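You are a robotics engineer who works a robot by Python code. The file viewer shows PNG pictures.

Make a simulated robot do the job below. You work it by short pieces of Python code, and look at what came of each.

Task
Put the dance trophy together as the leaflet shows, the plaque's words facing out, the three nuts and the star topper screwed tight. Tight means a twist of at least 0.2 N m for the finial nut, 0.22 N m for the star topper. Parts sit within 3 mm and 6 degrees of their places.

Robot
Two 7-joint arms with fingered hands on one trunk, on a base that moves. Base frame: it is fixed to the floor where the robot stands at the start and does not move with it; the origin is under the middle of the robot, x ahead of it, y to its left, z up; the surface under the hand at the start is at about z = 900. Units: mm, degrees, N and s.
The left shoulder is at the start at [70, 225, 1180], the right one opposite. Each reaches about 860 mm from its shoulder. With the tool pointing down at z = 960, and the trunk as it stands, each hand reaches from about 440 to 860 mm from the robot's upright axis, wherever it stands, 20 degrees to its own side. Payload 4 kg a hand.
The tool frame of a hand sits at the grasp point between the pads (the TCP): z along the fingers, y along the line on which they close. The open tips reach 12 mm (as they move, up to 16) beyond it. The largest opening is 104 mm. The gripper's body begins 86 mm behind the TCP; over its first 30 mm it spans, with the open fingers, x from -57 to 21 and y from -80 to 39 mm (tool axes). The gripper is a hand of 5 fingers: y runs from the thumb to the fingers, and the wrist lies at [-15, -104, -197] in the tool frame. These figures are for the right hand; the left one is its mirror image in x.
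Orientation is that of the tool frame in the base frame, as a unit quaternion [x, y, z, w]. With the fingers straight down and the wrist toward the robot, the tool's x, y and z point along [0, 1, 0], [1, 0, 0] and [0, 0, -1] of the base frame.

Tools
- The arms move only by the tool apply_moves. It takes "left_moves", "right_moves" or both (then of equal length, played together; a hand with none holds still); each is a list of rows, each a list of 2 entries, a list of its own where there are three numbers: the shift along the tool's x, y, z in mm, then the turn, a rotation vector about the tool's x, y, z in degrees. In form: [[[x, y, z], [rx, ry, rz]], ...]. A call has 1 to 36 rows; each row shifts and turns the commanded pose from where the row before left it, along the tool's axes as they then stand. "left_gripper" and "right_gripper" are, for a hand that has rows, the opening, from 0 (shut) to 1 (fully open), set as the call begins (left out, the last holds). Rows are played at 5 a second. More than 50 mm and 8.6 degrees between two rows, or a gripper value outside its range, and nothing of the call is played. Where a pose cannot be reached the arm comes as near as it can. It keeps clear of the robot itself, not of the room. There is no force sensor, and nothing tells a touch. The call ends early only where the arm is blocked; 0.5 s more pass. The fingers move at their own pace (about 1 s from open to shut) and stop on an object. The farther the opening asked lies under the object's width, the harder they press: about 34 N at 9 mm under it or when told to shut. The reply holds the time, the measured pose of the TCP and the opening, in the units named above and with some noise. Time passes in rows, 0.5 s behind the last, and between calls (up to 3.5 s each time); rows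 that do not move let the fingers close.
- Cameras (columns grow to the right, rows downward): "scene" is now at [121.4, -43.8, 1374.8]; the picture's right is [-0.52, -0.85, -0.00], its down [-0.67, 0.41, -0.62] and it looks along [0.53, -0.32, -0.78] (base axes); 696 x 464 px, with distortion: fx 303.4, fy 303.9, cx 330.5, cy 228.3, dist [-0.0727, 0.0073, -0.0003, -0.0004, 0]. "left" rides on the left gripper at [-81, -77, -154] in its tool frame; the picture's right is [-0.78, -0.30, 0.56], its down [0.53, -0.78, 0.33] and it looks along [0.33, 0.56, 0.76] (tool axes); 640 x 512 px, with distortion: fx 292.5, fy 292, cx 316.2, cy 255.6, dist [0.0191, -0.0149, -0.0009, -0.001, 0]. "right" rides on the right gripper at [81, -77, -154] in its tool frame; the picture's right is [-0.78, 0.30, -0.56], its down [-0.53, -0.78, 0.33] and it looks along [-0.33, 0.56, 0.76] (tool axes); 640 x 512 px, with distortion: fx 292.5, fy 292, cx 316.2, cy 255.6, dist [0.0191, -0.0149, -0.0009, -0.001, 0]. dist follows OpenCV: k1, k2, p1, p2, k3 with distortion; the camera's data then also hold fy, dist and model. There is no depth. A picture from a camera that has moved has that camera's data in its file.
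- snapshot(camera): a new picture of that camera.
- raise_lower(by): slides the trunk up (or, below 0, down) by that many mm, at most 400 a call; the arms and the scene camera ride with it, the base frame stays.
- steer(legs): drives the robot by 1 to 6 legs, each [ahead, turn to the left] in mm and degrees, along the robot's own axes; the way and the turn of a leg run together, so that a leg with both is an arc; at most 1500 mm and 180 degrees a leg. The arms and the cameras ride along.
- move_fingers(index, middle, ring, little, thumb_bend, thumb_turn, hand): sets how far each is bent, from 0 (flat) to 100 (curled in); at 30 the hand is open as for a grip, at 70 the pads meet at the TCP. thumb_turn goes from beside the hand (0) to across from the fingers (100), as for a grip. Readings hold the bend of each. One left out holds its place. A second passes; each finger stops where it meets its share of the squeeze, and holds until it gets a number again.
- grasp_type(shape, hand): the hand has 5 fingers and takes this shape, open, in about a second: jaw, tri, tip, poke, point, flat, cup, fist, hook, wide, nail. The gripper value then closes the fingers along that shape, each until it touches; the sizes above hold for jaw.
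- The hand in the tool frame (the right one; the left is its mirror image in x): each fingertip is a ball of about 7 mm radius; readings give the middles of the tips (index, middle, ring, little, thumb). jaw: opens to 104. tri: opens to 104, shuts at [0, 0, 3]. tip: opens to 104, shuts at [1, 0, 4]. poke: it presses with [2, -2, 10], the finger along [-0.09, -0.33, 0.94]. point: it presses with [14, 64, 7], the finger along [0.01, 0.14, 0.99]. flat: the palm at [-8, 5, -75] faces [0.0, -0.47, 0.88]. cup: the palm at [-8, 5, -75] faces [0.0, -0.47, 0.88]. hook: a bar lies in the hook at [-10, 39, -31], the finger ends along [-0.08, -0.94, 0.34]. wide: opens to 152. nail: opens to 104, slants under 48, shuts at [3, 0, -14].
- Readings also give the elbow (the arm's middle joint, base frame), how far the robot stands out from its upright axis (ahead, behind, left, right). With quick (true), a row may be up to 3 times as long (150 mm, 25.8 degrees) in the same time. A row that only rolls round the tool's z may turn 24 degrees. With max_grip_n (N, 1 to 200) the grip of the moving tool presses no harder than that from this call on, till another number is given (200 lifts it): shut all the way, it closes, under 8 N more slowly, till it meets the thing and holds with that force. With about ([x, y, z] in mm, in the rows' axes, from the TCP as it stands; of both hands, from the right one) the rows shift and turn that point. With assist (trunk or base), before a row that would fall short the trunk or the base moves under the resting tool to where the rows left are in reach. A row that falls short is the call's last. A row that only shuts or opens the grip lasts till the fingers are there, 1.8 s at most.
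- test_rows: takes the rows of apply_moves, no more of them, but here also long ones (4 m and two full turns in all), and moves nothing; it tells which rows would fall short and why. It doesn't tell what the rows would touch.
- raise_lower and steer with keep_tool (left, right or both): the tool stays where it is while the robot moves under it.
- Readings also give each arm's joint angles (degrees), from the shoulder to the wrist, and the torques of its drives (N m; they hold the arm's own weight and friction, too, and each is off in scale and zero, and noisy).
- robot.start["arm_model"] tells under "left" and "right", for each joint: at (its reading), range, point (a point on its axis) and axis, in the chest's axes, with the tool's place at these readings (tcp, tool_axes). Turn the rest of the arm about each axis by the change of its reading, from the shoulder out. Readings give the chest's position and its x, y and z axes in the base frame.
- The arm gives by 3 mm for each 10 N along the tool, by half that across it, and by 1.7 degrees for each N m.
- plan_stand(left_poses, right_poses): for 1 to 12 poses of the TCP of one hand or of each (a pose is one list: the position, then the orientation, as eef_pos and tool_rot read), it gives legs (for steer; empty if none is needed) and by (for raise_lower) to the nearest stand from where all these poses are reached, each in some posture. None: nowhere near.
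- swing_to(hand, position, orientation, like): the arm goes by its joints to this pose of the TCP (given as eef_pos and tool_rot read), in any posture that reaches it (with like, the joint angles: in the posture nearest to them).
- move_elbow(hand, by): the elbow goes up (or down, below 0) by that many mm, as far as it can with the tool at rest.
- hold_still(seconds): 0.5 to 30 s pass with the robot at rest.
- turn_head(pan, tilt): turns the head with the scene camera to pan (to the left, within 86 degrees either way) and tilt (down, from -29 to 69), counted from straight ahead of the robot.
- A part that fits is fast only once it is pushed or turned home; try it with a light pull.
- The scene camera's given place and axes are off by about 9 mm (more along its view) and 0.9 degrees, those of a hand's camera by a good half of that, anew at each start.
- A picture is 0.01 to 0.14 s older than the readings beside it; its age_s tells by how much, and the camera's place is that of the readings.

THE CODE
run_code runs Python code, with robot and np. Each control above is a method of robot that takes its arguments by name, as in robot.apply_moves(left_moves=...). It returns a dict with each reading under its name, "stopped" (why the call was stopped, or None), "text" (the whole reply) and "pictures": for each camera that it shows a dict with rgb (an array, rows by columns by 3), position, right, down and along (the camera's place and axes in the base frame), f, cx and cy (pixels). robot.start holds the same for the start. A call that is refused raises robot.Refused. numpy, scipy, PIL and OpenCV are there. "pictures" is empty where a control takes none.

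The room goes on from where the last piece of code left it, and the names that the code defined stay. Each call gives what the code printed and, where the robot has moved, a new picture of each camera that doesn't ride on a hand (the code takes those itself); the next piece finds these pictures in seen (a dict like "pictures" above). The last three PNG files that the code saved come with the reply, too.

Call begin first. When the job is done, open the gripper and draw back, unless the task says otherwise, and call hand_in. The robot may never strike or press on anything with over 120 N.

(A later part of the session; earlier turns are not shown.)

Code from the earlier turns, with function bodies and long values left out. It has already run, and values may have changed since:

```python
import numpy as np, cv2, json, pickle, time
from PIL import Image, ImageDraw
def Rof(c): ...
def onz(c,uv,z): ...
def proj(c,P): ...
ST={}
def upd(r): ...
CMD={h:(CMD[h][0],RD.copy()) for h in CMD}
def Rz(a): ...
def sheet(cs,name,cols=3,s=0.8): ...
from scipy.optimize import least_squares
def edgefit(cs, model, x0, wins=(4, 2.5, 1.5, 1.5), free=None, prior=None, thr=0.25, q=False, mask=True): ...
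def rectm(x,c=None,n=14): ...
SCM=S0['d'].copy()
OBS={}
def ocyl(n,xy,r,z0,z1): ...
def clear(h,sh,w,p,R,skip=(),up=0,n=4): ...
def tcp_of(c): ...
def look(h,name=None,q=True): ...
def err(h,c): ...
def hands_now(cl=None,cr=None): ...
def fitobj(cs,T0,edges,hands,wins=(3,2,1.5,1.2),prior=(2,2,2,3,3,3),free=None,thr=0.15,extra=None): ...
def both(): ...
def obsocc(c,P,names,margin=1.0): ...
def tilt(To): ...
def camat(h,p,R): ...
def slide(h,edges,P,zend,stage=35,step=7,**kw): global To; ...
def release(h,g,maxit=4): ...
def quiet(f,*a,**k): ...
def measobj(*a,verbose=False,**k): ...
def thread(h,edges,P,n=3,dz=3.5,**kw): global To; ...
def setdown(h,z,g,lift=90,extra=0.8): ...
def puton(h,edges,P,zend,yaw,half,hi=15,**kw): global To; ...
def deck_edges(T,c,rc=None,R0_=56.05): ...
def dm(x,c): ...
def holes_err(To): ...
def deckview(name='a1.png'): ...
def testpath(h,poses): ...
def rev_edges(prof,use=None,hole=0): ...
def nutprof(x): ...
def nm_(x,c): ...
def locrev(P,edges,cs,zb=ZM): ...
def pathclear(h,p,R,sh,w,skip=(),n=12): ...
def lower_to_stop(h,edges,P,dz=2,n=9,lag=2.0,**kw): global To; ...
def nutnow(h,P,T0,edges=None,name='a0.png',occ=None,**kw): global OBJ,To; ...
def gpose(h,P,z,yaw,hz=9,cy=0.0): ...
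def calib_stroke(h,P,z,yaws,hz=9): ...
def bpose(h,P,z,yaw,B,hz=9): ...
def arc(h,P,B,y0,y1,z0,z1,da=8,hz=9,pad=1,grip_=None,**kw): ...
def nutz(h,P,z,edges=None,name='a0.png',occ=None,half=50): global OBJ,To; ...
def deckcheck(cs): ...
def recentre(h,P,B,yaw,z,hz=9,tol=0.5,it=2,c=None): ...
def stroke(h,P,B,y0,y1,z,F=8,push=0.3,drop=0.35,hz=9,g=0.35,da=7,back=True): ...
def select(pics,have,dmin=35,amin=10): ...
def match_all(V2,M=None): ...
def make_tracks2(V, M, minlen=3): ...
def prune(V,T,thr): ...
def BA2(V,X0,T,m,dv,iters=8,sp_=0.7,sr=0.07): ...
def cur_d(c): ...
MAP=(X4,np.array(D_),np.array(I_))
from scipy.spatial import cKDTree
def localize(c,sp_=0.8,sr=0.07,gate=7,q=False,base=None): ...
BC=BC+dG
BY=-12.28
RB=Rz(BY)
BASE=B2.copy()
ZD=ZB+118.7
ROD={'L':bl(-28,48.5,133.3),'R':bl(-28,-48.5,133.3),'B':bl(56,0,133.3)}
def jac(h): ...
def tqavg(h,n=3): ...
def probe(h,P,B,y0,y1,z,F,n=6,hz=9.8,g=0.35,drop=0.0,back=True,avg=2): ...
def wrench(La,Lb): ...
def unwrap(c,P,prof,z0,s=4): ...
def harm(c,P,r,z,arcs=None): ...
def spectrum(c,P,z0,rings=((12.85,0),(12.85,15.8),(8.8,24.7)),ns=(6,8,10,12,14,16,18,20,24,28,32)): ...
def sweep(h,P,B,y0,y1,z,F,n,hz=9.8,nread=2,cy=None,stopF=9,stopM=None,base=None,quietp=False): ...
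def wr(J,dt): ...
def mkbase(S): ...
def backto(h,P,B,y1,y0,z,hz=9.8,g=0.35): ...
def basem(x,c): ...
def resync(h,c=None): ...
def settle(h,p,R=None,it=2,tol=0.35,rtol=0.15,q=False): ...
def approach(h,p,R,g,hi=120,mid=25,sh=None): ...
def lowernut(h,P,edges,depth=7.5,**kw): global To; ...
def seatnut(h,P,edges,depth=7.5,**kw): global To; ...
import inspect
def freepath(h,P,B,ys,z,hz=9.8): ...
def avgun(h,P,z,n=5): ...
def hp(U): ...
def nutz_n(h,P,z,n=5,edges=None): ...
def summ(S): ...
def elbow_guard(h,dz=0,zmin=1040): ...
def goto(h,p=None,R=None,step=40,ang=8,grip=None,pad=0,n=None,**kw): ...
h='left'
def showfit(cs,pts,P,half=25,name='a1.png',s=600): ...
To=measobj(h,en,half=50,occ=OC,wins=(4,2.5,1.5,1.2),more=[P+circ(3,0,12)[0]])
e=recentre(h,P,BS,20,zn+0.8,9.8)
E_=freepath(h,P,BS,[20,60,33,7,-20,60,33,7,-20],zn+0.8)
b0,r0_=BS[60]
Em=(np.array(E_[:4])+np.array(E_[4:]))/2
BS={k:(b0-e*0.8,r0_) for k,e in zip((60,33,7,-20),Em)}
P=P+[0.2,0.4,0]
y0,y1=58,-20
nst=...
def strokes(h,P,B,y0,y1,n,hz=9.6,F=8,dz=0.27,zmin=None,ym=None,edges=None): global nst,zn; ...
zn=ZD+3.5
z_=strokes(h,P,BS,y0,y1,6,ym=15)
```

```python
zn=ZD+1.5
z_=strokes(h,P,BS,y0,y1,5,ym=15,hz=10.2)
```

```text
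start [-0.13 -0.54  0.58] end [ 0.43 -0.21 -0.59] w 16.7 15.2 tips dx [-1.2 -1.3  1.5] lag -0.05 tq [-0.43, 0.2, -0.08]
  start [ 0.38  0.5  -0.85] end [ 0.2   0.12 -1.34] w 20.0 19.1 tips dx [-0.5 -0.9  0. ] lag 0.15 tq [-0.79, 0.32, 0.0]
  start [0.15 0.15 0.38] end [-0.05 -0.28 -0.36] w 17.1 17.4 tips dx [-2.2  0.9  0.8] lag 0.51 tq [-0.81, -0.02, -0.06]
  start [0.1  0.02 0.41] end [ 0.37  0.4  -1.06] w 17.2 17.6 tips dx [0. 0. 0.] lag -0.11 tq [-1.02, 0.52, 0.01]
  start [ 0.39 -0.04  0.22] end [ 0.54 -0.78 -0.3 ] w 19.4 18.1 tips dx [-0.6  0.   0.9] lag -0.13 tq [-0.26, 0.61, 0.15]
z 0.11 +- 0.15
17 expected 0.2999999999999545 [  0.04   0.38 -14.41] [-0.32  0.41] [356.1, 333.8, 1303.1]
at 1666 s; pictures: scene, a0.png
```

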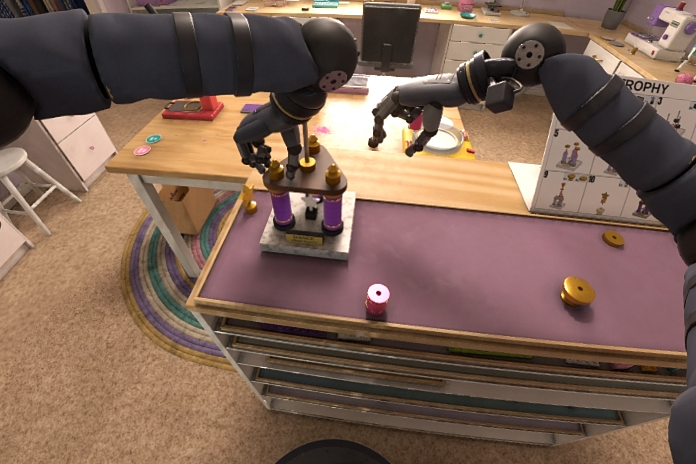

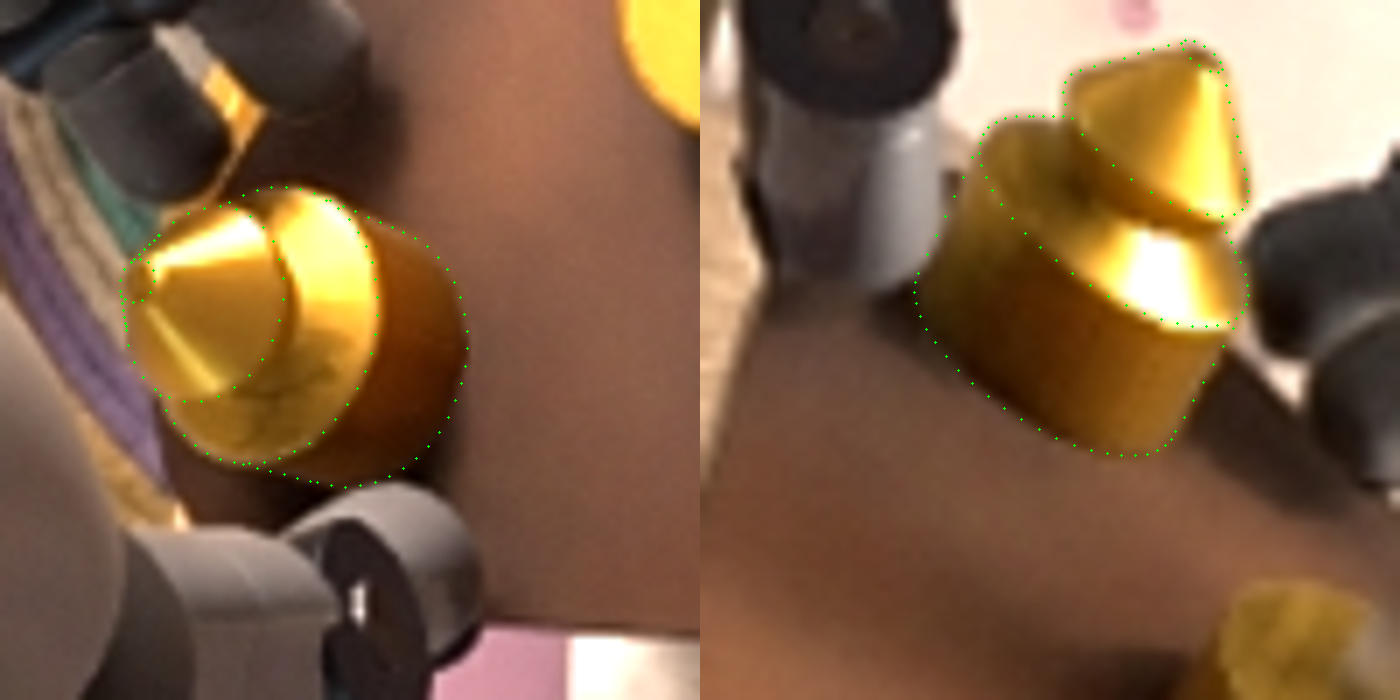

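```python
zn=ZD+0.5
arc(h,P,BS,58,50,zn,zn,hz=9.8,pad=2)
Sb=sweep(h,P,BS,50,-15,zn,0,13,nread=3);bs=mkbase(Sb)
arc(h,P,BS,-15,50,zn+.8,zn+.8,hz=9.8,pad=2)
for F in (16,18):
    S1=sweep(h,P,BS,50,-15,zn,F,13,nread=2,base=bs,stopM=0.42);summ(S1)
    ylast=S1[-1]['y'];backto(h,P,BS,ylast,15,zn);nutz_n(h,P,zn,3);arc(h,P,BS,15,50,zn+.8,zn+.8,hz=9.8,pad=2)
```

```text
baseline rms [0.3  0.22 0.18 0.26 0.03 0.03 0.03] read sd [0.41 0.37 0.33 0.38 0.05 0.05 0.04]
  F 16 w 17.0 [[-9.4, 14.5, 4.0], [8.1, 14.4, 3.7], [-1.5, -19.0, 2.6]]
  yaw 45 Mz [ 0.12 -0.04] F [ 0.53 -0.59 -0.02] w 17.0 dx [ 0.  -0.8  0. ] dy [0.  0.1 0. ]
  yaw 40 Mz [ 0.01 -0.03] F [ 0.49 -0.02 -0.3 ] w 17.7 dx [0.  1.6 0.8] dy [0.  0.6 1.4]
  yaw 35 Mz [0.1 0. ] F [ 0.85  1.73 -1.29] w 17.5 dx [0.  1.3 0. ] dy [ 0.   0.1 -0.4]
  yaw 30 Mz [ 0.13 -0.07] F [ 1.63  1.8  -0.35] w 18.0 dx [0.  0.7 1.3] dy [ 0.  -0.2  0.9]
  yaw 25 Mz [-0.05  0.06] F [ 0.54  2.1  -0.75] w 17.0 dx [0.9 0.7 1.3] dy [-0.5  0.6  0.9]
  yaw 20 Mz [0.22 0.27] F [-0.27  2.73 -1.05] w 17.3 dx [ 0.9 -0.7  0.3] dy [-0.5  0.1  0.9]
  yaw 15 Mz [0.06 0.11] F [ 1.44  2.36 -0.79] w 17.3 dx [ 0.9 -0.7  0.3] dy [-0.5  0.1  0.9]
  yaw 10 Mz [0.19 0.02] F [ 1.47  2.15 -0.38] w 17.9 dx [0.9 0.4 2. ] dy [-0.5  0.5  0.7]
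  yaw 5 Mz [0.18 0.06] F [1.71 2.72 1.49] w 17.9 dx [0.9 0.4 2. ] dy [-0.5  0.5  0.7]
  yaw 0 Mz [ 0.15 -0.02] F [ 1.03  2.37 -0.05] w 18.4 dx [0.9 0.4 2. ] dy [-0.5  0.5  0.7]
  yaw -5 Mz [0.05 0.07] F [ 2.56  2.58 -0.24] w 18.3 dx [0.9 1.  2. ] dy [-0.5  0.4  0.7]
  yaw -10 Mz [-0.06  0.02] F [ 0.22  0.91 -0.36] w 18.8 dx [0.5 0.4 2. ] dy [-0.2  0.9  0.7]
  yaw -15 Mz [0.23 0.14] F [ 1.16  1.59 -0.62] w 18.5 dx [0.5 0.4 1.7] dy [-0.2  0.9 -0.1]
mean Mz 0.07 prof [ 0.04 -0.01  0.05  0.03  0.    0.25  0.09  0.11  0.12  0.06  0.06 -0.02  0.18]
z 0.09 +- 0.06
  F 18 w 17.4 [[-7.4, 14.2, 3.2], [8.6, 13.9, 4.1], [-0.5, -18.1, 2.7]]
  yaw 45 Mz [ 0.12 -0.05] F [ 1.77  0.21 -0.3 ] w 17.8 dx [0.  0.  1.2] dy [0.  0.  0.1]
  yaw 40 Mz [0.01 0.03] F [-0.32  0.76 -0.74] w 16.7 dx [-1.3 -0.7  1.2] dy [-0.2  1.2  0.1]
  yaw 35 Mz [0.09 0.1 ] F [-0.22  0.29 -0.77] w 16.9 dx [-0.3  0.8  1.2] dy [0.2 0.  0.1]
  yaw 30 Mz [ 0.13 -0.02] F [1.18 0.36 0.08] w 17.4 dx [-1.7  0.   1.5] dy [-0.6  0.8  1.6]
  yaw 25 Mz [ 0.21 -0.04] F [1.8  1.62 2.75] w 16.9 dx [-1.7 -1.   0.1] dy [-0.6 -0.5  0.4]
  yaw 20 Mz [0.2  0.12] F [1.56 0.92 2.56] w 16.9 dx [-1.7 -1.   0.1] dy [-0.6 -0.5  0.4]
  yaw 15 Mz [0.05 0.11] F [ 1.18 -0.18  3.55] w 16.9 dx [-1.7 -1.   0.1] dy [-0.6 -0.5  0.4]
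  yaw 10 Mz [0.09 0.03] F [-0.55  0.16  2.74] w 16.8 dx [-1.6 -1.   0.5] dy [-0.4 -0.5  1.6]
  yaw 5 Mz [ 0.12 -0.11] F [ 0.98 -0.89  3.3 ] w 17.2 dx [-1.6 -1.  -0.2] dy [-0.4 -0.5  0.1]
  yaw 0 Mz [-0.07 -0.11] F [ 1.49 -0.92  2.65] w 16.1 dx [-1.6 -1.  -1.1] dy [-0.3 -0.5  0.8]
  yaw -5 Mz [0.01 0.07] F [1.28 0.24 4.52] w 16.1 dx [-1.6 -1.   1.1] dy [-0.3 -0.5 -0.1]
  yaw -10 Mz [0.24 0.07] F [1.69 1.85 3.73] w 16.1 dx [-1.6 -1.  -0.4] dy [-0.3 -0.5  0.6]
  yaw -15 Mz [0.19 0.01] F [1.28 1.11 3.59] w 16.1 dx [-1.6 -1.   0.7] dy [-0.3 -0.5 -0.1]
mean Mz 0.06 prof [ 0.03  0.02  0.09  0.05  0.08  0.16  0.08  0.06  0.   -0.09  0.04  0.15  0.1 ]
z -0.57 +- 0.09
at 1737 s; pictures: scene, a0.png
```

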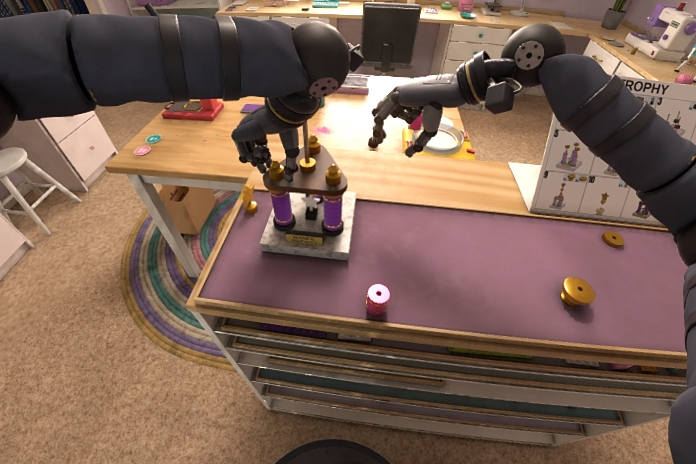

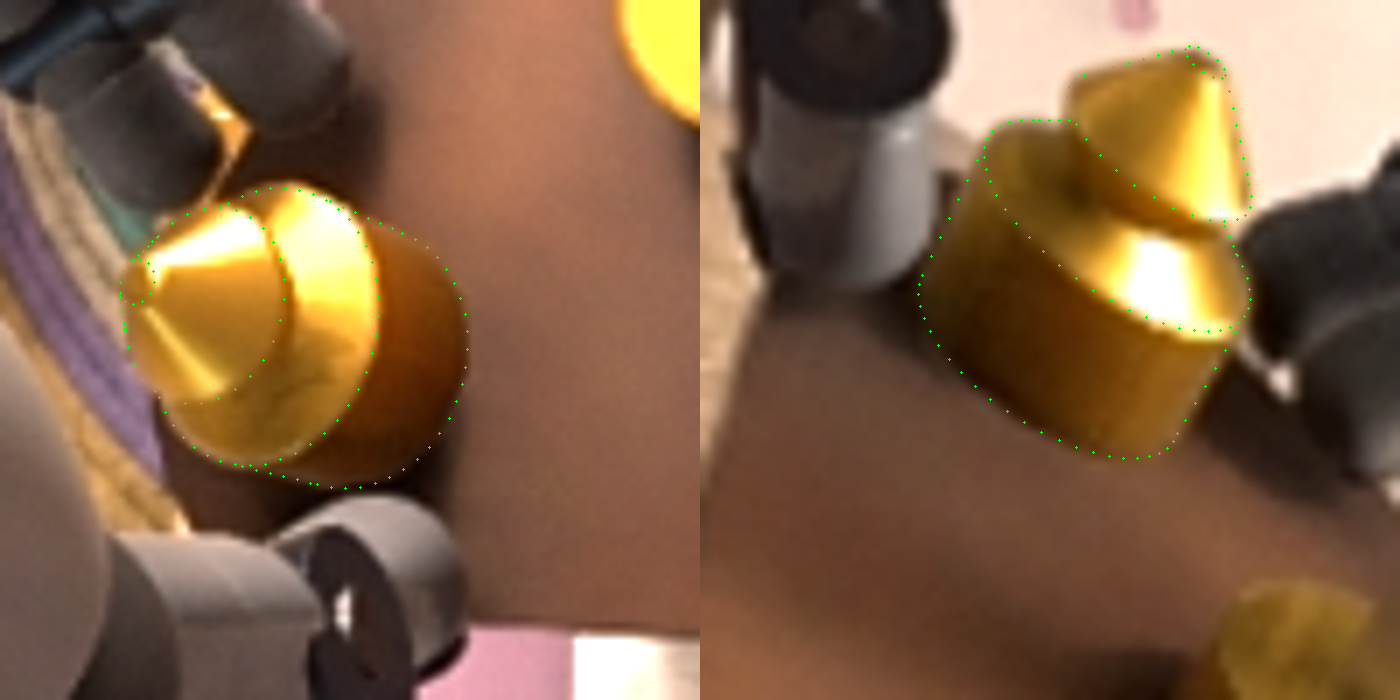

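```python
for F in (18,20):
    S1=sweep(h,P,BS,50,-15,zn,F,13,nread=3,base=bs,stopM=0.45);summ(S1)
    ylast=S1[-1]['y'];backto(h,P,BS,ylast,15,zn);nutz_n(h,P,zn,4);arc(h,P,BS,15,50,zn+.8,zn+.8,hz=9.8,pad=2)
```

```text
F 18 w 15.9 [[-8.9, 14.1, 3.7], [8.9, 13.7, 4.3], [1.2, -17.5, 2.6]]
  yaw 45 Mz [-0.08 -0.07  0.02] F [-0.36  0.3  -0.25] w 15.0 dx [ 0.3  1.1 -1.7] dy [ 1.3 -0.5  0.6]
  yaw 40 Mz [ 0.16 -0.02  0.09] F [ 0.48 -0.71 -0.75] w 15.0 dx [ 0.3 -0.3 -2.8] dy [ 1.3 -2.4 -0.7]
  yaw 35 Mz [0.25 0.01 0.13] F [-0.39 -2.29 -0.29] w 14.5 dx [ 0.3  0.1 -0.3] dy [ 1.3 -0.1  0.5]
  yaw 30 Mz [0.23 0.03 0.07] F [-1.7   0.04 -0.2 ] w 14.8 dx [ 1.6  0.1 -0.3] dy [ 0.8 -0.1  0.5]
  yaw 25 Mz [0.42 0.19 0.09] F [ 0.77 -0.31 -0.83] w 14.8 dx [ 1.6  0.3 -0.2] dy [ 0.8 -1.3 -0.1]
  yaw 20 Mz [0.18 0.08 0.15] F [-1.06 -1.63 -0.33] w 15.1 dx [-0.6  0.3  0.1] dy [ 0.6 -1.3  0.4]
  yaw 15 Mz [0.09 0.08 0.06] F [-0.96 -2.25 -0.03] w 14.4 dx [ 1.1 -0.6  0.1] dy [0.9 0.1 0.4]
  yaw 10 Mz [0.02 0.06 0.07] F [-0.75 -2.65 -0.46] w 14.5 dx [ 1.1 -0.2  0.1] dy [ 0.9 -1.   0.4]
  yaw 5 Mz [0.27 0.24 0.25] F [-1.94 -2.16 -1.13] w 14.5 dx [ 1.1 -0.2 -0.8] dy [ 0.9 -1.4  0.5]
  yaw 0 Mz [0.17 0.14 0.07] F [-2.97 -2.28  0.3 ] w 14.5 dx [ 1.1 -0.2 -0.8] dy [ 0.9 -1.4  0.5]
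  yaw -5 Mz [0.28 0.18 0.21] F [-2.11 -1.55  0.08] w 14.5 dx [ 1.1 -0.2 -2.3] dy [ 0.9 -1.4  0.5]
  yaw -10 Mz [0.3  0.24 0.09] F [-2.06 -2.26 -1.39] w 14.7 dx [ 1.1 -0.2 -2.3] dy [ 0.9 -1.4  0.5]
  yaw -15 Mz [0.31 0.21 0.06] F [-2.14 -1.93 -1.18] w 15.1 dx [ 0.1 -0.2 -0.4] dy [ 0.5 -1.4  0.3]
mean Mz 0.14 prof [-0.04  0.08  0.13  0.11  0.24  0.14  0.08  0.05  0.25  0.13  0.22  0.21  0.19]
z -0.52 +- 0.03
  F 20 w 15.0 [[-9.7, 13.7, 4.2], [8.8, 14.0, 3.9], [0.2, -17.8, 2.8]]
  yaw 45 Mz [ 0.18 -0.01  0.01] F [ 0.98 -0.16  0.43] w 16.5 dx [ 1.   0.6 -0.1] dy [ 1.9 -0.9  0.7]
  yaw 40 Mz [0.01 0.17 0.12] F [ 1.42 -1.14  4.08] w 15.6 dx [ 1.5  0.6 -2.2] dy [ 2.1 -0.9 -0.5]
  yaw 35 Mz [0.19 0.07 0.2 ] F [ 1.53 -2.76  3.7 ] w 15.1 dx [ 1.5  0.5 -1.1] dy [ 2.1 -2.7  1.1]
  yaw 30 Mz [0.24 0.21 0.21] F [ 1.94 -2.2   3.81] w 14.5 dx [0.7 0.  0.6] dy [ 1.3 -1.2  1. ]
  yaw 25 Mz [0.27 0.18 0.17] F [ 2.61 -2.53  2.31] w 14.2 dx [-0.3  0.5  0.1] dy [ 1.  -0.6  1.1]
  yaw 20 Mz [0.17 0.14 0.09] F [ 2.23 -4.43  3.32] w 14.2 dx [ 0.1  0.5 -1.5] dy [-0.1 -0.6  1. ]
  yaw 15 Mz [0.16 0.2  0.11] F [ 1.64 -3.99  2.68] w 14.2 dx [ 0.6  0.5 -2.5] dy [ 1.6 -0.6  0.8]
  yaw 10 Mz [0.19 0.17 0.19] F [ 1.   -3.44  3.34] w 14.9 dx [ 0.6  0.5 -1.2] dy [ 1.6 -0.6  0.6]
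  yaw 5 Mz [0.22 0.3  0.18] F [ 1.37 -3.18  2.54] w 13.9 dx [0.7 0.5 0.7] dy [ 0.3 -0.6  1.1]
  yaw 0 Mz [0.25 0.17 0.28] F [-0.05 -3.39  2.26] w 14.1 dx [0.6 0.5 0.7] dy [ 1.3 -0.6  1.1]
  yaw -5 Mz [0.21 0.35 0.38] F [-0.33 -3.32  1.94] w 14.7 dx [0.3 0.5 0.1] dy [-0.3 -0.6  1. ]
  yaw -10 Mz [0.26 0.25 0.3 ] F [-1.39 -3.44  2.31] w 14.7 dx [1.5 0.5 0.1] dy [ 0.7 -0.6  1. ]
  yaw -15 Mz [0.33 0.39 0.19] F [-2.9  -2.81  1.9 ] w 15.1 dx [ 1.8  1.3 -0.6] dy [ 1.3 -0.3  0.9]
mean Mz 0.20 prof [0.06 0.1  0.15 0.22 0.21 0.14 0.16 0.19 0.24 0.23 0.31 0.27 0.3 ]
z -0.34 +- 0.07
at 1795 s; pictures: scene, a0.png
```

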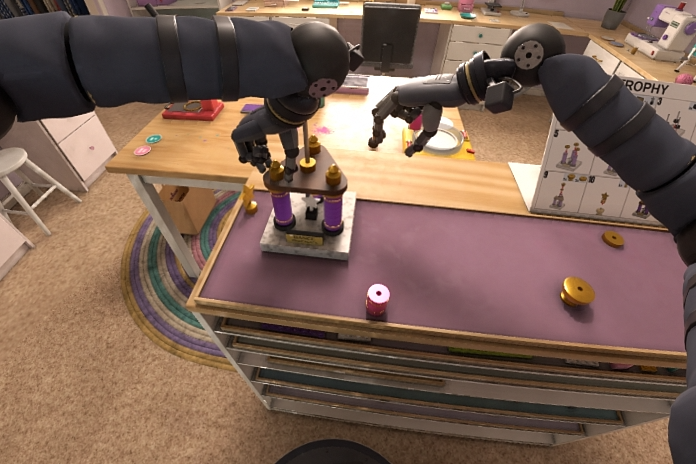

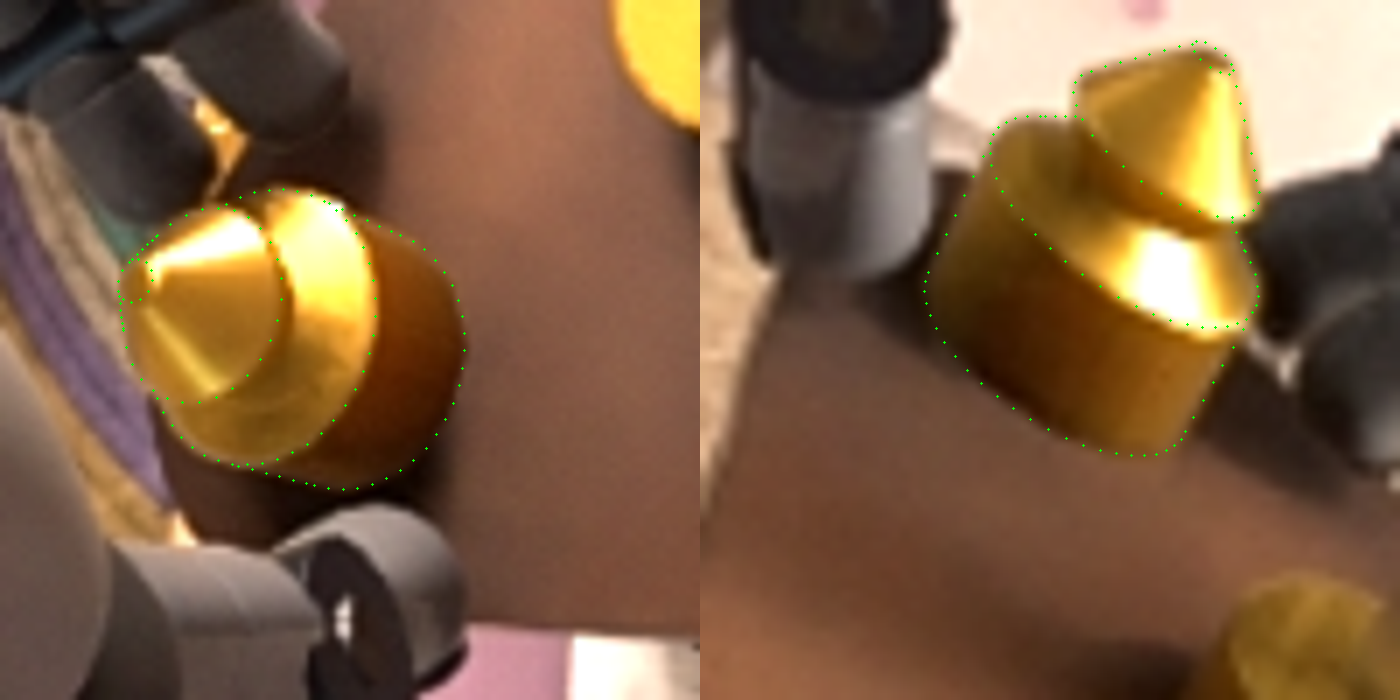

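```python
for F in (21,22):
    S1=sweep(h,P,BS,50,-15,zn,F,13,nread=3,base=bs,stopM=0.42);summ(S1)
    ylast=S1[-1]['y'];backto(h,P,BS,ylast,15,zn);nutz_n(h,P,zn,4)
    if F==21: arc(h,P,BS,15,50,zn+.8,zn+.8,hz=9.8,pad=2)
cl,cr=both();T_=deckcheck([cl,cr])
```

```text
F 21 w 13.0 [[-9.3, 10.0, 3.9], [8.9, 14.5, 3.8], [0.3, -14.8, 2.8]]
  yaw 45 Mz [ 0.05  0.06 -0.03] F [ 0.58 -1.06  3.38] w 11.2 dx [ 0.1  0.8 -1.4] dy [-1.7 -1.4 -0.2]
  yaw 40 Mz [ 0.1  -0.02  0.12] F [ 0.53 -0.37  0.43] w 11.2 dx [ 0.1  2.6 -1.8] dy [-1.7 -1.   1.1]
  yaw 35 Mz [0.04 0.34 0.19] F [ 2.09 -1.59  1.24] w 10.9 dx [ 0.1  1.2 -0.5] dy [ 0.  -2.8  0.1]
  yaw 30 Mz [0.3  0.19 0.16] F [ 3.09 -3.79  2.65] w 11.1 dx [-1.   0.6 -0.5] dy [ 0.1 -1.3  0.1]
  yaw 25 Mz [0.35 0.25 0.25] F [ 2.52 -4.    2.13] w 10.9 dx [-2.7  0.9 -0.6] dy [-0.9 -1.7 -1.7]
  yaw 20 Mz [-0.   -0.02  0.02] F [-0.21 -2.42  0.43] w 10.5 dx [2.6 0.  1. ] dy [-0.1 -2.4 -0.6]
  yaw 15 Mz [ 0.14 -0.06  0.1 ] F [-0.29 -4.21 -0.31] w 10.4 dx [ 1.1  0.6 -0.7] dy [ 0.4 -3.9 -0.1]
  yaw 10 Mz [0.19 0.15 0.15] F [ 0.27 -3.88  0.81] w 8.1 dx [ 0.4  0.3 -2.3] dy [-0.1 -3.7  0.5]
  yaw 5 Mz [-0.09  0.02 -0.22] F [-0.31 -7.38  1.14] w 6.4 dx [ 1.6  1.3 -5.1] dy [ 1. -4.  1.]
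  yaw 0 Mz [0.08 0.04 0.04] F [ 0.41 -5.17 -0.41] w 6.4 dx [ 1.6  2.  -6. ] dy [ 1.  -5.5  1.9]
  yaw -5 Mz [0.16 0.08 0.05] F [-2.06 -3.72 -0.86] w 6.4 dx [ 1.2  2.  -5.8] dy [ 2.1 -5.5  2. ]
  yaw -10 Mz [0.33 0.32 0.2 ] F [ 0.5  -7.41 -0.27] w 6.3 dx [ 1.2  2.  -5.8] dy [ 2.1 -5.5  2. ]
  yaw -15 Mz [0.32 0.35 0.3 ] F [-0.02 -6.31 -1.36] w 6.3 dx [ 1.2  2.  -5.8] dy [ 2.1 -5.5  2. ]
mean Mz 0.13 prof [ 0.02  0.07  0.19  0.22  0.28 -0.    0.06  0.16 -0.1   0.05  0.1   0.28  0.33]
z -0.30 +- 0.05
  F 22 w 14.7 [[-7.8, 14.4, 3.5], [9.1, 15.4, 4.0], [-0.5, -16.2, 2.9]]
  yaw 45 Mz [0.07 0.12 0.15] F [-0.22  0.49 -1.1 ] w 14.3 dx [-2.  -1.1 -2. ] dy [ 0.1 -1.  -1.4]
  yaw 40 Mz [0.34 0.19 0.3 ] F [ 0.05 -0.42 -0.  ] w 14.1 dx [-2.  -1.1 -3.7] dy [ 0.1 -1.  -2. ]
  yaw 35 Mz [0.4  0.35 0.41] F [-0.25  1.8  -0.61] w 14.2 dx [-2.   1.1 -0.8] dy [ 0.1 -1.3 -1.2]
  yaw 30 Mz [0.41 0.28 0.15] F [-1.4   1.79 -0.88] w 12.8 dx [-1.2  0.8  8. ] dy [-1.  -1.5  0.9]
  yaw 25 Mz [0.03 0.06 0.04] F [ 0.07 -1.08 -0.54] w 13.0 dx [-2.   0.5  4.2] dy [-1.6 -1.8  0.1]
  yaw 20 Mz [-0.05 -0.16 -0.23] F [-0.5  -3.83 -0.05] w 13.5 dx [-2.   0.7 -0.4] dy [-0.5 -2.1 -0.8]
  yaw 15 Mz [-0.01 -0.25 -0.27] F [ 0.44 -4.95 -0.89] w 13.5 dx [-2.3 -0.4 -2.5] dy [ 0.4 -2.2 -1.1]
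  yaw 10 Mz [-0.02 -0.15 -0.17] F [ 0.57 -7.16 -2.1 ] w 13.0 dx [-1.8  0.6 -2.4] dy [ 1.1 -3.4 -0.5]
  yaw 5 Mz [ 0.03  0.05 -0.  ] F [ 0.64 -6.52 -1.06] w 13.9 dx [-1.8  0.6 -2.4] dy [ 1.1 -3.4 -1. ]
  yaw 0 Mz [0.27 0.28 0.1 ] F [-1.37 -6.44  0.14] w 13.1 dx [-0.3 -0.3  9.4] dy [ 0.7 -5.6  3.9]
  yaw -5 Mz [0.05 0.03 0.09] F [-11.48  -0.22  -2.95] w 0.0 dx [-1.8  5.1 13.7] dy [-15.2  -8.   20.3]
mean Mz 0.09 prof [ 0.11  0.28  0.38  0.28  0.04 -0.15 -0.18 -0.11  0.03  0.22  0.05]
z -1.59 +- 0.34
  views 2 n 240 med px 0.43 sd [0.14 0.09 0.15 0.07 0.09 0.17]
obj err [-0.52  1.04 -0.64] rot [ 0.11 -0.1  -1.62]
  views 2 n 60 med px 0.57 base [-0.9   1.25  0.   -0.23  0.    0.  ]
at 1853 s; pictures: scene, a0.png
```

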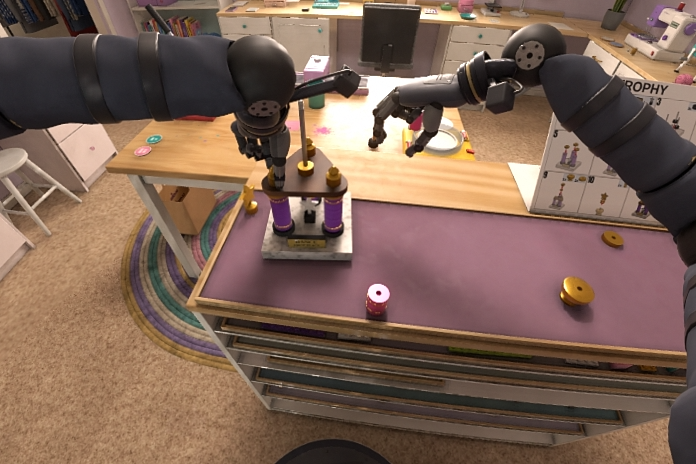

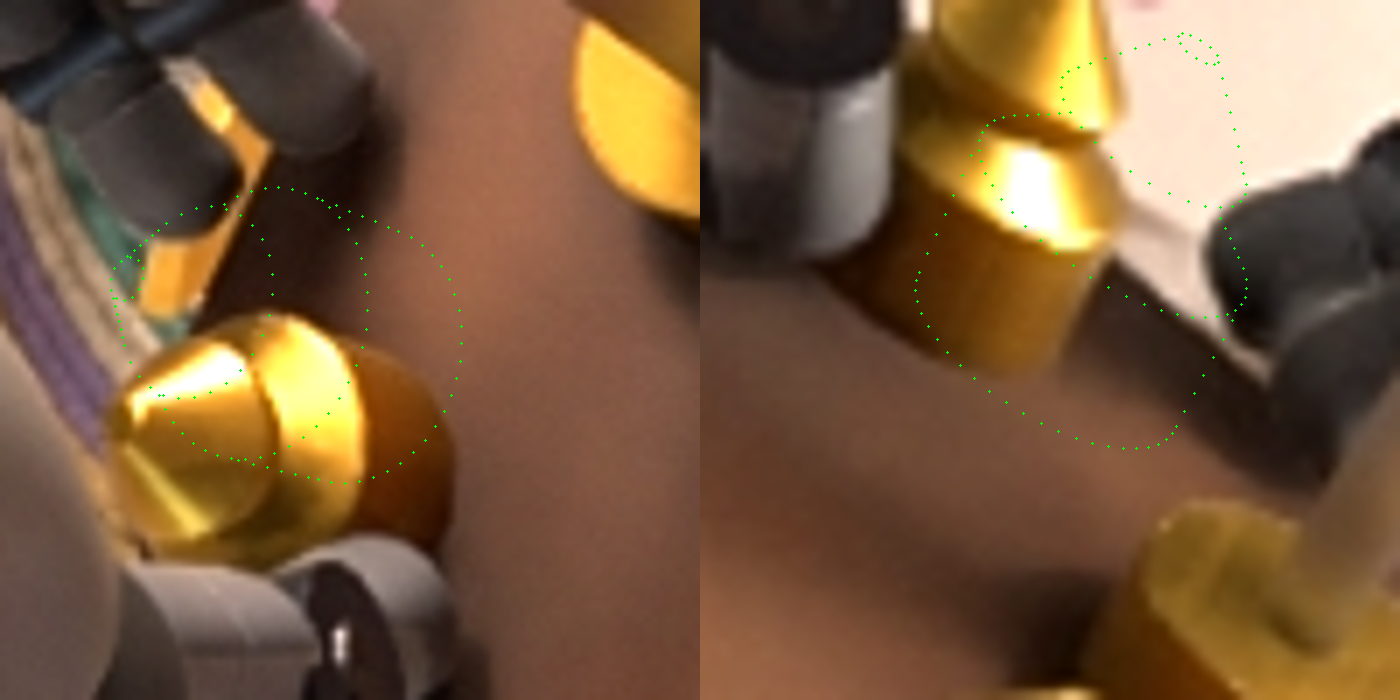

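```python
print(BASE,BC,BY)
cs=look('scene');sheet([cl,cr],'a2.png',2,1)
```

```text
[578.84  -0.12 933.48 -12.28 170.01 169.88] [578.95  -0.15 933.63] -12.28
at 1853 s; pictures: a2.png
```

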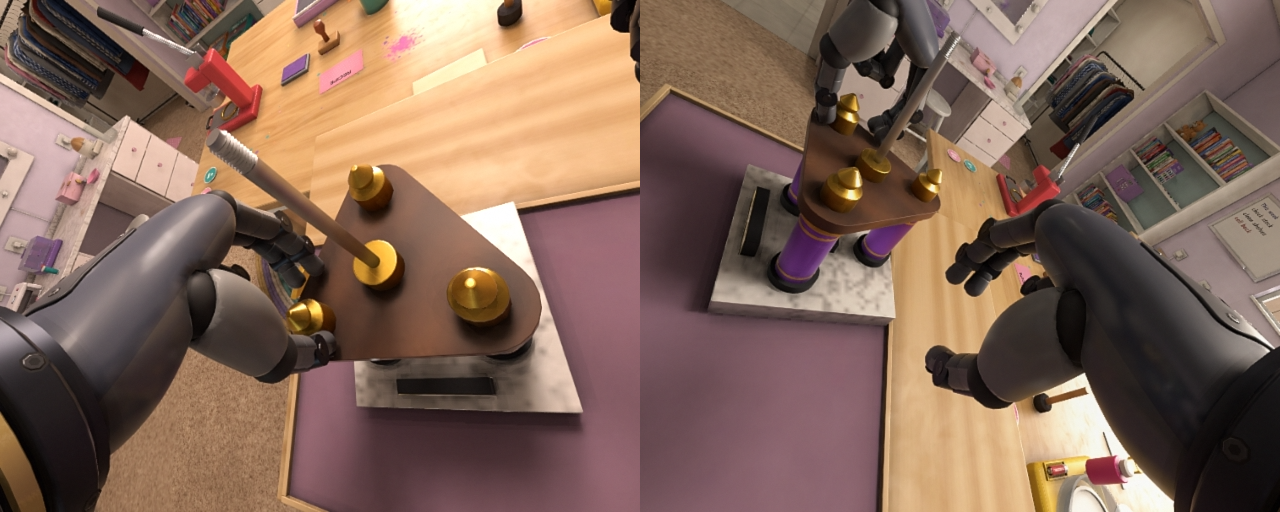

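```python
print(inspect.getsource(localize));print(type(MAP),{k:np.shape(v) for k,v in MAP.items()} if isinstance(MAP,dict) else [np.shape(v) for v in MAP])
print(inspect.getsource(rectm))
pts={}
# rough pose from the three nut tips, picked in the left picture
for nm,uv in (('L',(289,318)),('B',(361,170)),('R',(470,283))):
    print(nm,onz(cl,np.array([uv],float),ZD+34.1),ROD[nm])
```

```text
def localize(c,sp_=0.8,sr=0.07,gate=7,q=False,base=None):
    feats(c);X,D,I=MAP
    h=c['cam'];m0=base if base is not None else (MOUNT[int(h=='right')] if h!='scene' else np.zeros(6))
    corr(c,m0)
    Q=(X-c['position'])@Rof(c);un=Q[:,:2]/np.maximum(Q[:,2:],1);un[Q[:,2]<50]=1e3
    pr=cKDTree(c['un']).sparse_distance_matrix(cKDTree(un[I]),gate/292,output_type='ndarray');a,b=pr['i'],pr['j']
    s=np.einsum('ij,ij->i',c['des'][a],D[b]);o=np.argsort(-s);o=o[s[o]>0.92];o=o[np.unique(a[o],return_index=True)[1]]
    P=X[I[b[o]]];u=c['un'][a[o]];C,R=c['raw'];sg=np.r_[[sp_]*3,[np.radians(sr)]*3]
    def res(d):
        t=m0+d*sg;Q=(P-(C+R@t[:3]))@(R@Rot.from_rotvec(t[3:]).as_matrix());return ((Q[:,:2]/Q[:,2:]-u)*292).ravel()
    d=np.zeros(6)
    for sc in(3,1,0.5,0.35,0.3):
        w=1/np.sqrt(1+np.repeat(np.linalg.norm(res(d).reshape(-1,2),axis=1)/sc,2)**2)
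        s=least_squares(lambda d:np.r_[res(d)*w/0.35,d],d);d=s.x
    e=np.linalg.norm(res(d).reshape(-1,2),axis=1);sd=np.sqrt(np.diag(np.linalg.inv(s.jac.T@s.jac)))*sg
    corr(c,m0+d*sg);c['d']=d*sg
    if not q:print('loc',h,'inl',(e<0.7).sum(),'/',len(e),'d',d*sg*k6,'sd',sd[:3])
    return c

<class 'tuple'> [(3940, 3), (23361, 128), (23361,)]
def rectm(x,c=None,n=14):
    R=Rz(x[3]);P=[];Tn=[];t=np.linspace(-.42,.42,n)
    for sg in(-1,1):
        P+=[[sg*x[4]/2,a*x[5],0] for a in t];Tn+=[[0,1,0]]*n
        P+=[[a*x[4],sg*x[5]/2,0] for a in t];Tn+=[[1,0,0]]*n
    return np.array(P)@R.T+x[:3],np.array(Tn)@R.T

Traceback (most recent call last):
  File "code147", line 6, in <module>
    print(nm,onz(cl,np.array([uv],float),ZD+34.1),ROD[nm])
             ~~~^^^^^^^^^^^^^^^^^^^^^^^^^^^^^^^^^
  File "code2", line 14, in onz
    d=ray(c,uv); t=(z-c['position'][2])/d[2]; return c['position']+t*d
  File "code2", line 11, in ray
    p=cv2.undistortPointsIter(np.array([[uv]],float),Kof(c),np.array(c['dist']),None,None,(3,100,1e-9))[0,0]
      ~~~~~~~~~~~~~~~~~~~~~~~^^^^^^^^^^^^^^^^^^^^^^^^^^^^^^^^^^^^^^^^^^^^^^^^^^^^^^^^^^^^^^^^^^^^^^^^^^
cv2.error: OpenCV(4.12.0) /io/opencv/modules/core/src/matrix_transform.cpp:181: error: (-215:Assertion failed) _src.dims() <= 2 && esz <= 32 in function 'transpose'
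at 1853 s; pictures: none, as the robot has not moved
```

```python
X,D,I=MAP;MAP0=MAP
loc=(X-np.r_[BC[:2],0])@Rz(BY)
bad=(np.abs(loc[:,0])<105)&(np.abs(loc[:,1])<105)&(X[:,2]>900)&(X[:,2]<1200)
print(bad.sum(),len(X));k=~bad[I];MAP=(X,D[k],I[k])
cl=look('left',q=False);cr=look('right',q=False)
Q=np.array([onz(cl,uv,ZD+34.1) for uv in ((289,318),(361,170),(470,283))]);print(Q)
ce=Q.mean(0);ang=np.degrees(np.arctan2(*(Q[1]-ce)[1::-1]));print(ce,ang)
def fittrophy(cs,xy,yaw,wins=(8,5,3,2,1.5,1.2)):
    global BC,BY,RB,BASE,ROD
    BC=np.r_[xy[:2],BC[2]];BY=yaw;RB=Rz(BY);setobs()
    T0=(np.r_[BC[:2],ZD-12],RB)
    T_,x=fitobj(cs,T0,deck_edges,hands_now(cl,cr),wins=wins,prior=(3,3,1,1,1,3),extra=lambda c,P:~obsocc(c,P,('nL','nR','nB')));print(x)
    BC=np.r_[T_[0][:2],BC[2]];BY=np.degrees(np.arctan2(T_[1][1,0],T_[1][0,0]));RB=Rz(BY);setobs();print('deck',T_[0],BY,tilt(T_));return T_
OB0=dict(OBS);BC0=BC.copy();BY0=BY;ROD0={k:v.copy() for k,v in ROD.items()}
TRO=['base','rodL','rodR','rodB','plq','fig','figstar','dR','dL','dB','cB','cR','cL','gB','gR','gL','deck','boss','rodC','nR','nB','nL']
ocyl('nL',ROD['L'],13,ZD,ZD+34.1);OB0['nL']=OBS['nL']
for k in TRO: print(k,OB0[k])
```

```text
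749 3940
loc left inl 118 / 183 d [ 0.59  0.61  0.51  0.04 -0.01  0.01] sd [0.35 0.35 0.28]
loc right inl 45 / 71 d [-0.76  0.9   0.03 -0.   -0.02 -0.02] sd [0.47 0.56 0.48]
[[ 545.76   55.19 1086.43]
 [ 622.47   -5.19 1086.43]
 [ 538.59  -40.29 1086.43]]
[ 568.94    3.24 1086.43] -8.944649598573182
base ('b', array([578.2 ,   0.13]), -12.2, 170, 170, 908.2, 934.0)
rodL ('c', array([561.08,  53.45]), 4, 934.0, np.float64(1067.3))
rodR ('c', array([540.58, -41.36]), 4, 934.0, np.float64(1067.3))
rodB ('c', array([632.94, -11.7 ]), 4, 934.0, np.float64(1067.3))
plq ('b', array([511.95,  14.5 ]), 77.8, 70, 12, 934.0, 956)
fig ('b', array([578.2 ,   0.13]), -12.2, 22, 22, 934.0, 951)
figstar ('b', array([578.2 ,   0.13]), -12.2, 6, 37, 951, 994)
dR ('c', array([540.58, -41.36]), 22, 934.0, 946.0)
dL ('c', array([561.08,  53.45]), 22, 934.0, 946.0)
dB ('c', array([632.94, -11.7 ]), 22, 934.0, 946.0)
cB ('c', array([632.94, -11.7 ]), 17, 934.0, 1031.0)
cR ('c', array([540.58, -41.36]), 17, 934.0, 1031.0)
cL ('c', array([561.08,  53.45]), 17, 934.0, 1031.0)
gB ('c', array([632.94, -11.7 ]), 20, 1031.0, 1041.0)
gR ('c', array([540.58, -41.36]), 20, 1031.0, 1041.0)
gL ('c', array([561.08,  53.45]), 20, 1031.0, 1041.0)
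deck ('c', array([578.2 ,   0.13]), 81, 1041.0, 1053.0)
boss ('c', array([578.2 ,   0.13]), 14, 1053.0, 1067.0)
rodC ('c', array([578.2 ,   0.13]), 4, 1053.0, 1181.3)
nR ('c', array([540.58, -41.36]), 13, 1053.0, 1091.0)
nB ('c', array([633.67, -12.06]), 13, np.float64(1052.33), np.float64(1086.4299999999998))
nL ('c', array([561.91,  53.2 ]), 13, np.float64(1052.33), np.float64(1086.4299999999998))
at 1853 s; pictures: none, as the robot has not moved
```

```python
def setobs():
    dR=Rz(BY-BY0)
    for k in TRO:
        o=OB0[k];xy=(dR@np.r_[o[1]-np.array([578.2,0.13]) if k not in('nB','nL') else o[1]-BC0[:2],0])[:2]+BC[:2]
        OBS[k]=(o[0],xy,*o[2:]) if o[0]=='c' else (o[0],xy,o[2]+BY-BY0,*o[3:])
    for k in ROD0: ROD[k]=np.r_[(dR@np.r_[ROD0[k][:2]-BC0[:2],0])[:2]+BC[:2],ROD0[k][2]]
T_=fittrophy([cl,cr],ce,ang+2)
BASE0=BASE.copy()
xb=edgefit([cl,cr,look('scene')],basem,np.r_[BC[:2],BASE[2],BY,BASE[4:]],wins=(6,4,3,2,1.5,1.2),free=[0,1,3]);print(xb)
ims=[]
for c in (cl,cr):
    im=Image.fromarray(c['rgb']).resize((1280,1024),Image.BICUBIC);d=ImageDraw.Draw(im)
    Pp,_,v=deck_edges(T_,c);Pb,_,vb=basem(xb,c)
    for a,b in proj(c,np.vstack([Pp[v],Pb[vb]]))*2+.5: d.ellipse([a-1.3,b-1.3,a+1.3,b+1.3],fill=(0,255,0))
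    ims.append(im)
sheet([ims[0].crop((400,200,1200,900)),ims[1].crop((50,30,850,730))],'a1.png',2,1)
```

```text
views 2 n 326 med px 0.28 sd [0.1  0.06 0.12 0.05 0.07 0.09]
[ 2.79  2.37  0.28 -0.19  0.24  0.62]
deck [ 571.73    5.6  1040.61] -6.328822312898951 [0.24 0.19]
  views 3 n 179 med px 0.3 [571.38   5.25 933.48  -5.79 170.01 169.88]
at 1853 s; pictures: a1.png
```

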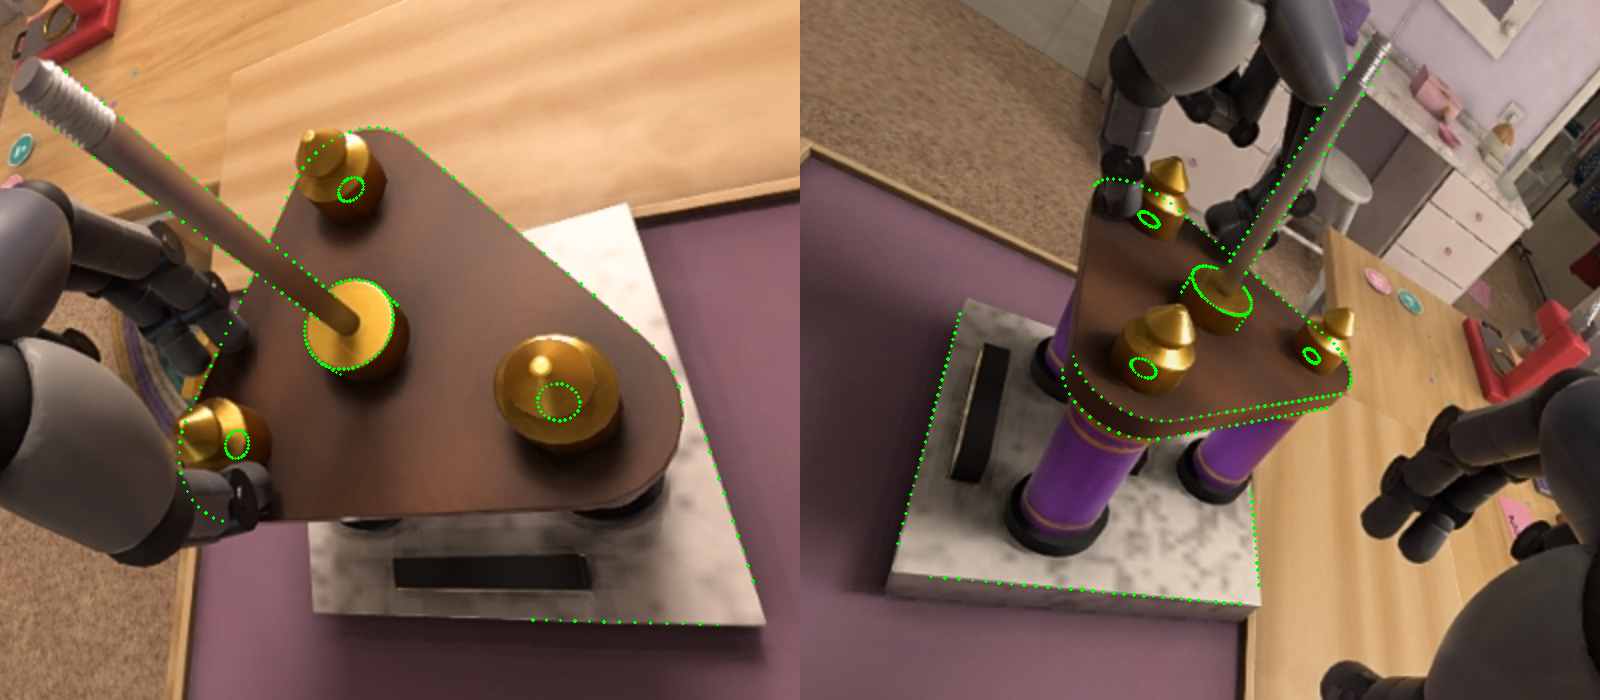

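```python
h='left';P=ROD['L'].copy();print(P,cl['tool'][0],err(h,cl))
resync(h,cl)
p,R=gpose(h,P,ZD+1.5,15,9.8);print(p-CMD[h][0],clear(h,'tri',44,p,R,skip=('deck','rodL','gL','cL','nL'),n=2))
goto(h,p,R,step=3,pad=2)
BS={k:(v[0]-BS[7][0],np.eye(3)) for k,v in BS.items()}
views=[]
for y0_,y1_ in ((15,-15),(-15,15),(15,45),(45,15)):
    arc(h,P,BS,y0_,y1_,ZD+2,ZD+2,hz=9.8,pad=2);views+=list(both())
views.append(look('scene'))
def movemap(views,x0):
    # x0: new base (x,y,yaw); joint fit of trophy motion and camera corrections
    X,D,I=MAP0
    def tr(x): return (X[bad]-np.r_[BASE0[:2],0])@Rz(x[2]-BASE0[3]).T+np.r_[x[:2],0]
    global MAP
    x=np.array(x0,float)
    for it in range(6):
        Xn=X.copy();Xn[bad]=tr(x);k=bad[I];ob=[]
        for c in views:
            Q=(Xn-c['position'])@Rof(c);un=Q[:,:2]/np.maximum(Q[:,2:],1);un[Q[:,2]<50]=1e3
            pr=cKDTree(c['un']).sparse_distance_matrix(cKDTree(un[I[k]]),5/292,output_type='ndarray');a,b=pr['i'],pr['j']
            s=np.einsum('ij,ij->i',c['des'][a],D[k][b]);o=np.argsort(-s);o=o[s[o]>0.92];o=o[np.unique(a[o],return_index=True)[1]]
            ob.append((c,I[k][b[o]],c['un'][a[o]]))
        def res(x):
            Xn=X.copy();Xn[bad]=tr(x);r=[]
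            for c,ii,u in ob:
                Q=(Xn[ii]-c['position'])@Rof(c);r.append(((Q[:,:2]/Q[:,2:]-u)*292).ravel())
            return np.concatenate(r)
        s=least_squares(res,x,loss='cauchy',f_scale=0.5);x=s.x;print(x,[len(o[1]) for o in ob],np.median(abs(s.fun)).round(2))
        if it>=1:
            Xn=X.copy();Xn[bad]=tr(x);MAP=(Xn,D,I)
            for c in views:
                if c['cam']=='scene': localize(c,2,0.2,base=SCM,q=True)
                else: localize(c,q=it<5);c['tool']=tcp_of(c)
    return x
xm=movemap(views,xb[[0,1,3]])
cl,cr=both();T_=fittrophy(views[:-1][-4:],BC,BY,wins=(3,2,1.5,1.2))
BASE=edgefit(views,basem,np.r_[BC[:2],BASE[2],BY,BASE[4:]],wins=(4,3,2,1.5,1.2),free=[0,1,3]);print(BASE)
```

```text
[ 549.25   56.89 1066.93] [ 558.78   52.69 1065.71] (array([-5.99, -4.62,  1.62]), array([ 0.15,  0.  , -0.58]))
resync left (array([-5.99, -4.62,  1.62]), array([ 0.15,  0.  , -0.58]))
[-9.53  4.2   1.42] [(27.8, 'rodC', 'palm', 0), (29.8, 'boss', 'index', 0)]
[571.4    5.37  -5.96] [27, 66, 22, 68, 19, 58, 20, 72, 8] 0.35
[571.4    5.38  -5.96] [27, 66, 22, 69, 19, 58, 20, 72, 8] 0.35
[571.41   5.38  -5.95] [27, 66, 22, 69, 19, 58, 20, 72, 8] 0.14
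[571.42   5.38  -5.94] [27, 66, 22, 69, 19, 58, 20, 72, 8] 0.13
[571.44   5.39  -5.94] [27, 66, 22, 69, 19, 58, 20, 72, 8] 0.13
[571.45   5.39  -5.94] [27, 66, 22, 69, 19, 58, 20, 72, 8] 0.13
loc left inl 252 / 332 d [-1.11  0.35 -0.28  0.05  0.03  0.05] sd [0.14 0.11 0.14]
loc right inl 100 / 137 d [-0.38  0.11  0.4  -0.07 -0.06 -0.08] sd [0.16 0.12 0.29]
loc left inl 122 / 187 d [-0.23  1.   -0.69 -0.01 -0.05 -0.04] sd [0.18 0.15 0.16]
loc right inl 103 / 139 d [-0.12  1.3  -0.27  0.04  0.08  0.07] sd [0.16 0.12 0.27]
loc left inl 59 / 85 d [ 0.31  0.23 -1.03 -0.06  0.06  0.02] sd [0.27 0.23 0.28]
loc right inl 100 / 134 d [-0.19  1.26 -0.12  0.04  0.1   0.06] sd [0.16 0.11 0.27]
loc left inl 128 / 190 d [-0.45  0.86  0.39 -0.02  0.01  0.05] sd [0.18 0.15 0.16]
loc right inl 116 / 162 d [ 0.51 -0.43  0.13 -0.01  0.06  0.03] sd [0.15 0.11 0.27]
  views 4 n 674 med px 0.21 sd [0.04 0.04 0.06 0.04 0.03 0.06]
[ 0.03  0.25 -0.02 -0.13  0.09 -0.  ]
deck [ 571.76    5.85 1040.31] -6.333128274278608 [0.09 0.13]
  views 9 n 487 med px 0.2 [571.22   5.39 933.48  -5.9  170.01 169.88]
at 1861 s; pictures: scene
```

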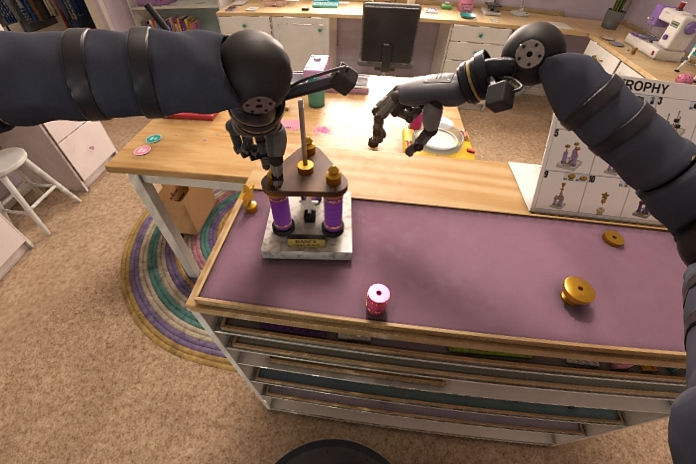

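```python
P=ROD['L'].copy();nutz_n(h,P,ZD,4);print(To[0]-P,tilt(To));P[:2]=To[0][:2]
zn=ZD+0.3
recentre(h,P,BS,15,zn+0.8,9.8);arc(h,P,BS,15,54,zn+.8,zn+.8,hz=9.8,pad=2)
Sb=sweep(h,P,BS,54,-6,zn,0,12,nread=3);bs=mkbase(Sb)
arc(h,P,BS,-6,54,zn+.8,zn+.8,hz=9.8,pad=2)
S1=sweep(h,P,BS,54,-6,zn,19,12,nread=3,base=bs,stopM=0.3,stopF=6);summ(S1)
ylast=S1[-1]['y'];backto(h,P,BS,ylast,15,zn);nutz_n(h,P,ZD,4);print(To[0]-P)
```

```text
z -0.19 +- 0.05
[ -0.51  -0.26 -14.77] [-0.51 -0.02]
baseline rms [0.22 0.26 0.17 0.19 0.03 0.02 0.02] read sd [0.47 0.46 0.29 0.39 0.06 0.06 0.05]
  F 19 w 17.4 [[-8.5, 13.2, 4.2], [9.3, 14.2, 4.3], [-1.2, -17.2, 2.3]]
  yaw 49 Mz [ 0.07 -0.01  0.01] F [-2.06  0.65 -1.46] w 17.5 dx [ 1.6  0.3 -0.5] dy [ 0.2  0.5 -0.3]
  yaw 44 Mz [0.06 0.08 0.  ] F [-2.81  0.08 -1.41] w 17.3 dx [-1.8 -0.3 -0.9] dy [-0.7 -0.6 -0.4]
  yaw 39 Mz [0.27 0.2  0.24] F [-3.47  2.43 -1.37] w 16.7 dx [-2.6  1.  -0.9] dy [ 0.3 -0.1 -0.4]
  yaw 34 Mz [0.27 0.15 0.15] F [-0.15 -0.54 -0.69] w 16.0 dx [-2.6 -1.6  7.8] dy [ 0.3 -0.2  1. ]
  yaw 29 Mz [-0.07 -0.   -0.01] F [-1.78 -2.48  1.75] w 16.2 dx [-1.7  0.   4. ] dy [ 0.6  0.  -0.2]
  yaw 24 Mz [-0.08 -0.16 -0.23] F [-0.85 -4.76  2.3 ] w 16.6 dx [-0.1  0.4  0.5] dy [ 0.7 -0.8  0.3]
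  yaw 19 Mz [-0.13 -0.16 -0.17] F [-1.04 -6.19  1.96] w 16.7 dx [-0.1  0.7 -0.5] dy [ 0.7 -1.7  0.8]
mean Mz 0.02 prof [ 0.02  0.05  0.23  0.19 -0.03 -0.16 -0.15]
z -0.12 +- 0.04
[ -0.04  -0.28 -14.8 ]
at 1906 s; pictures: scene, a0.png
```

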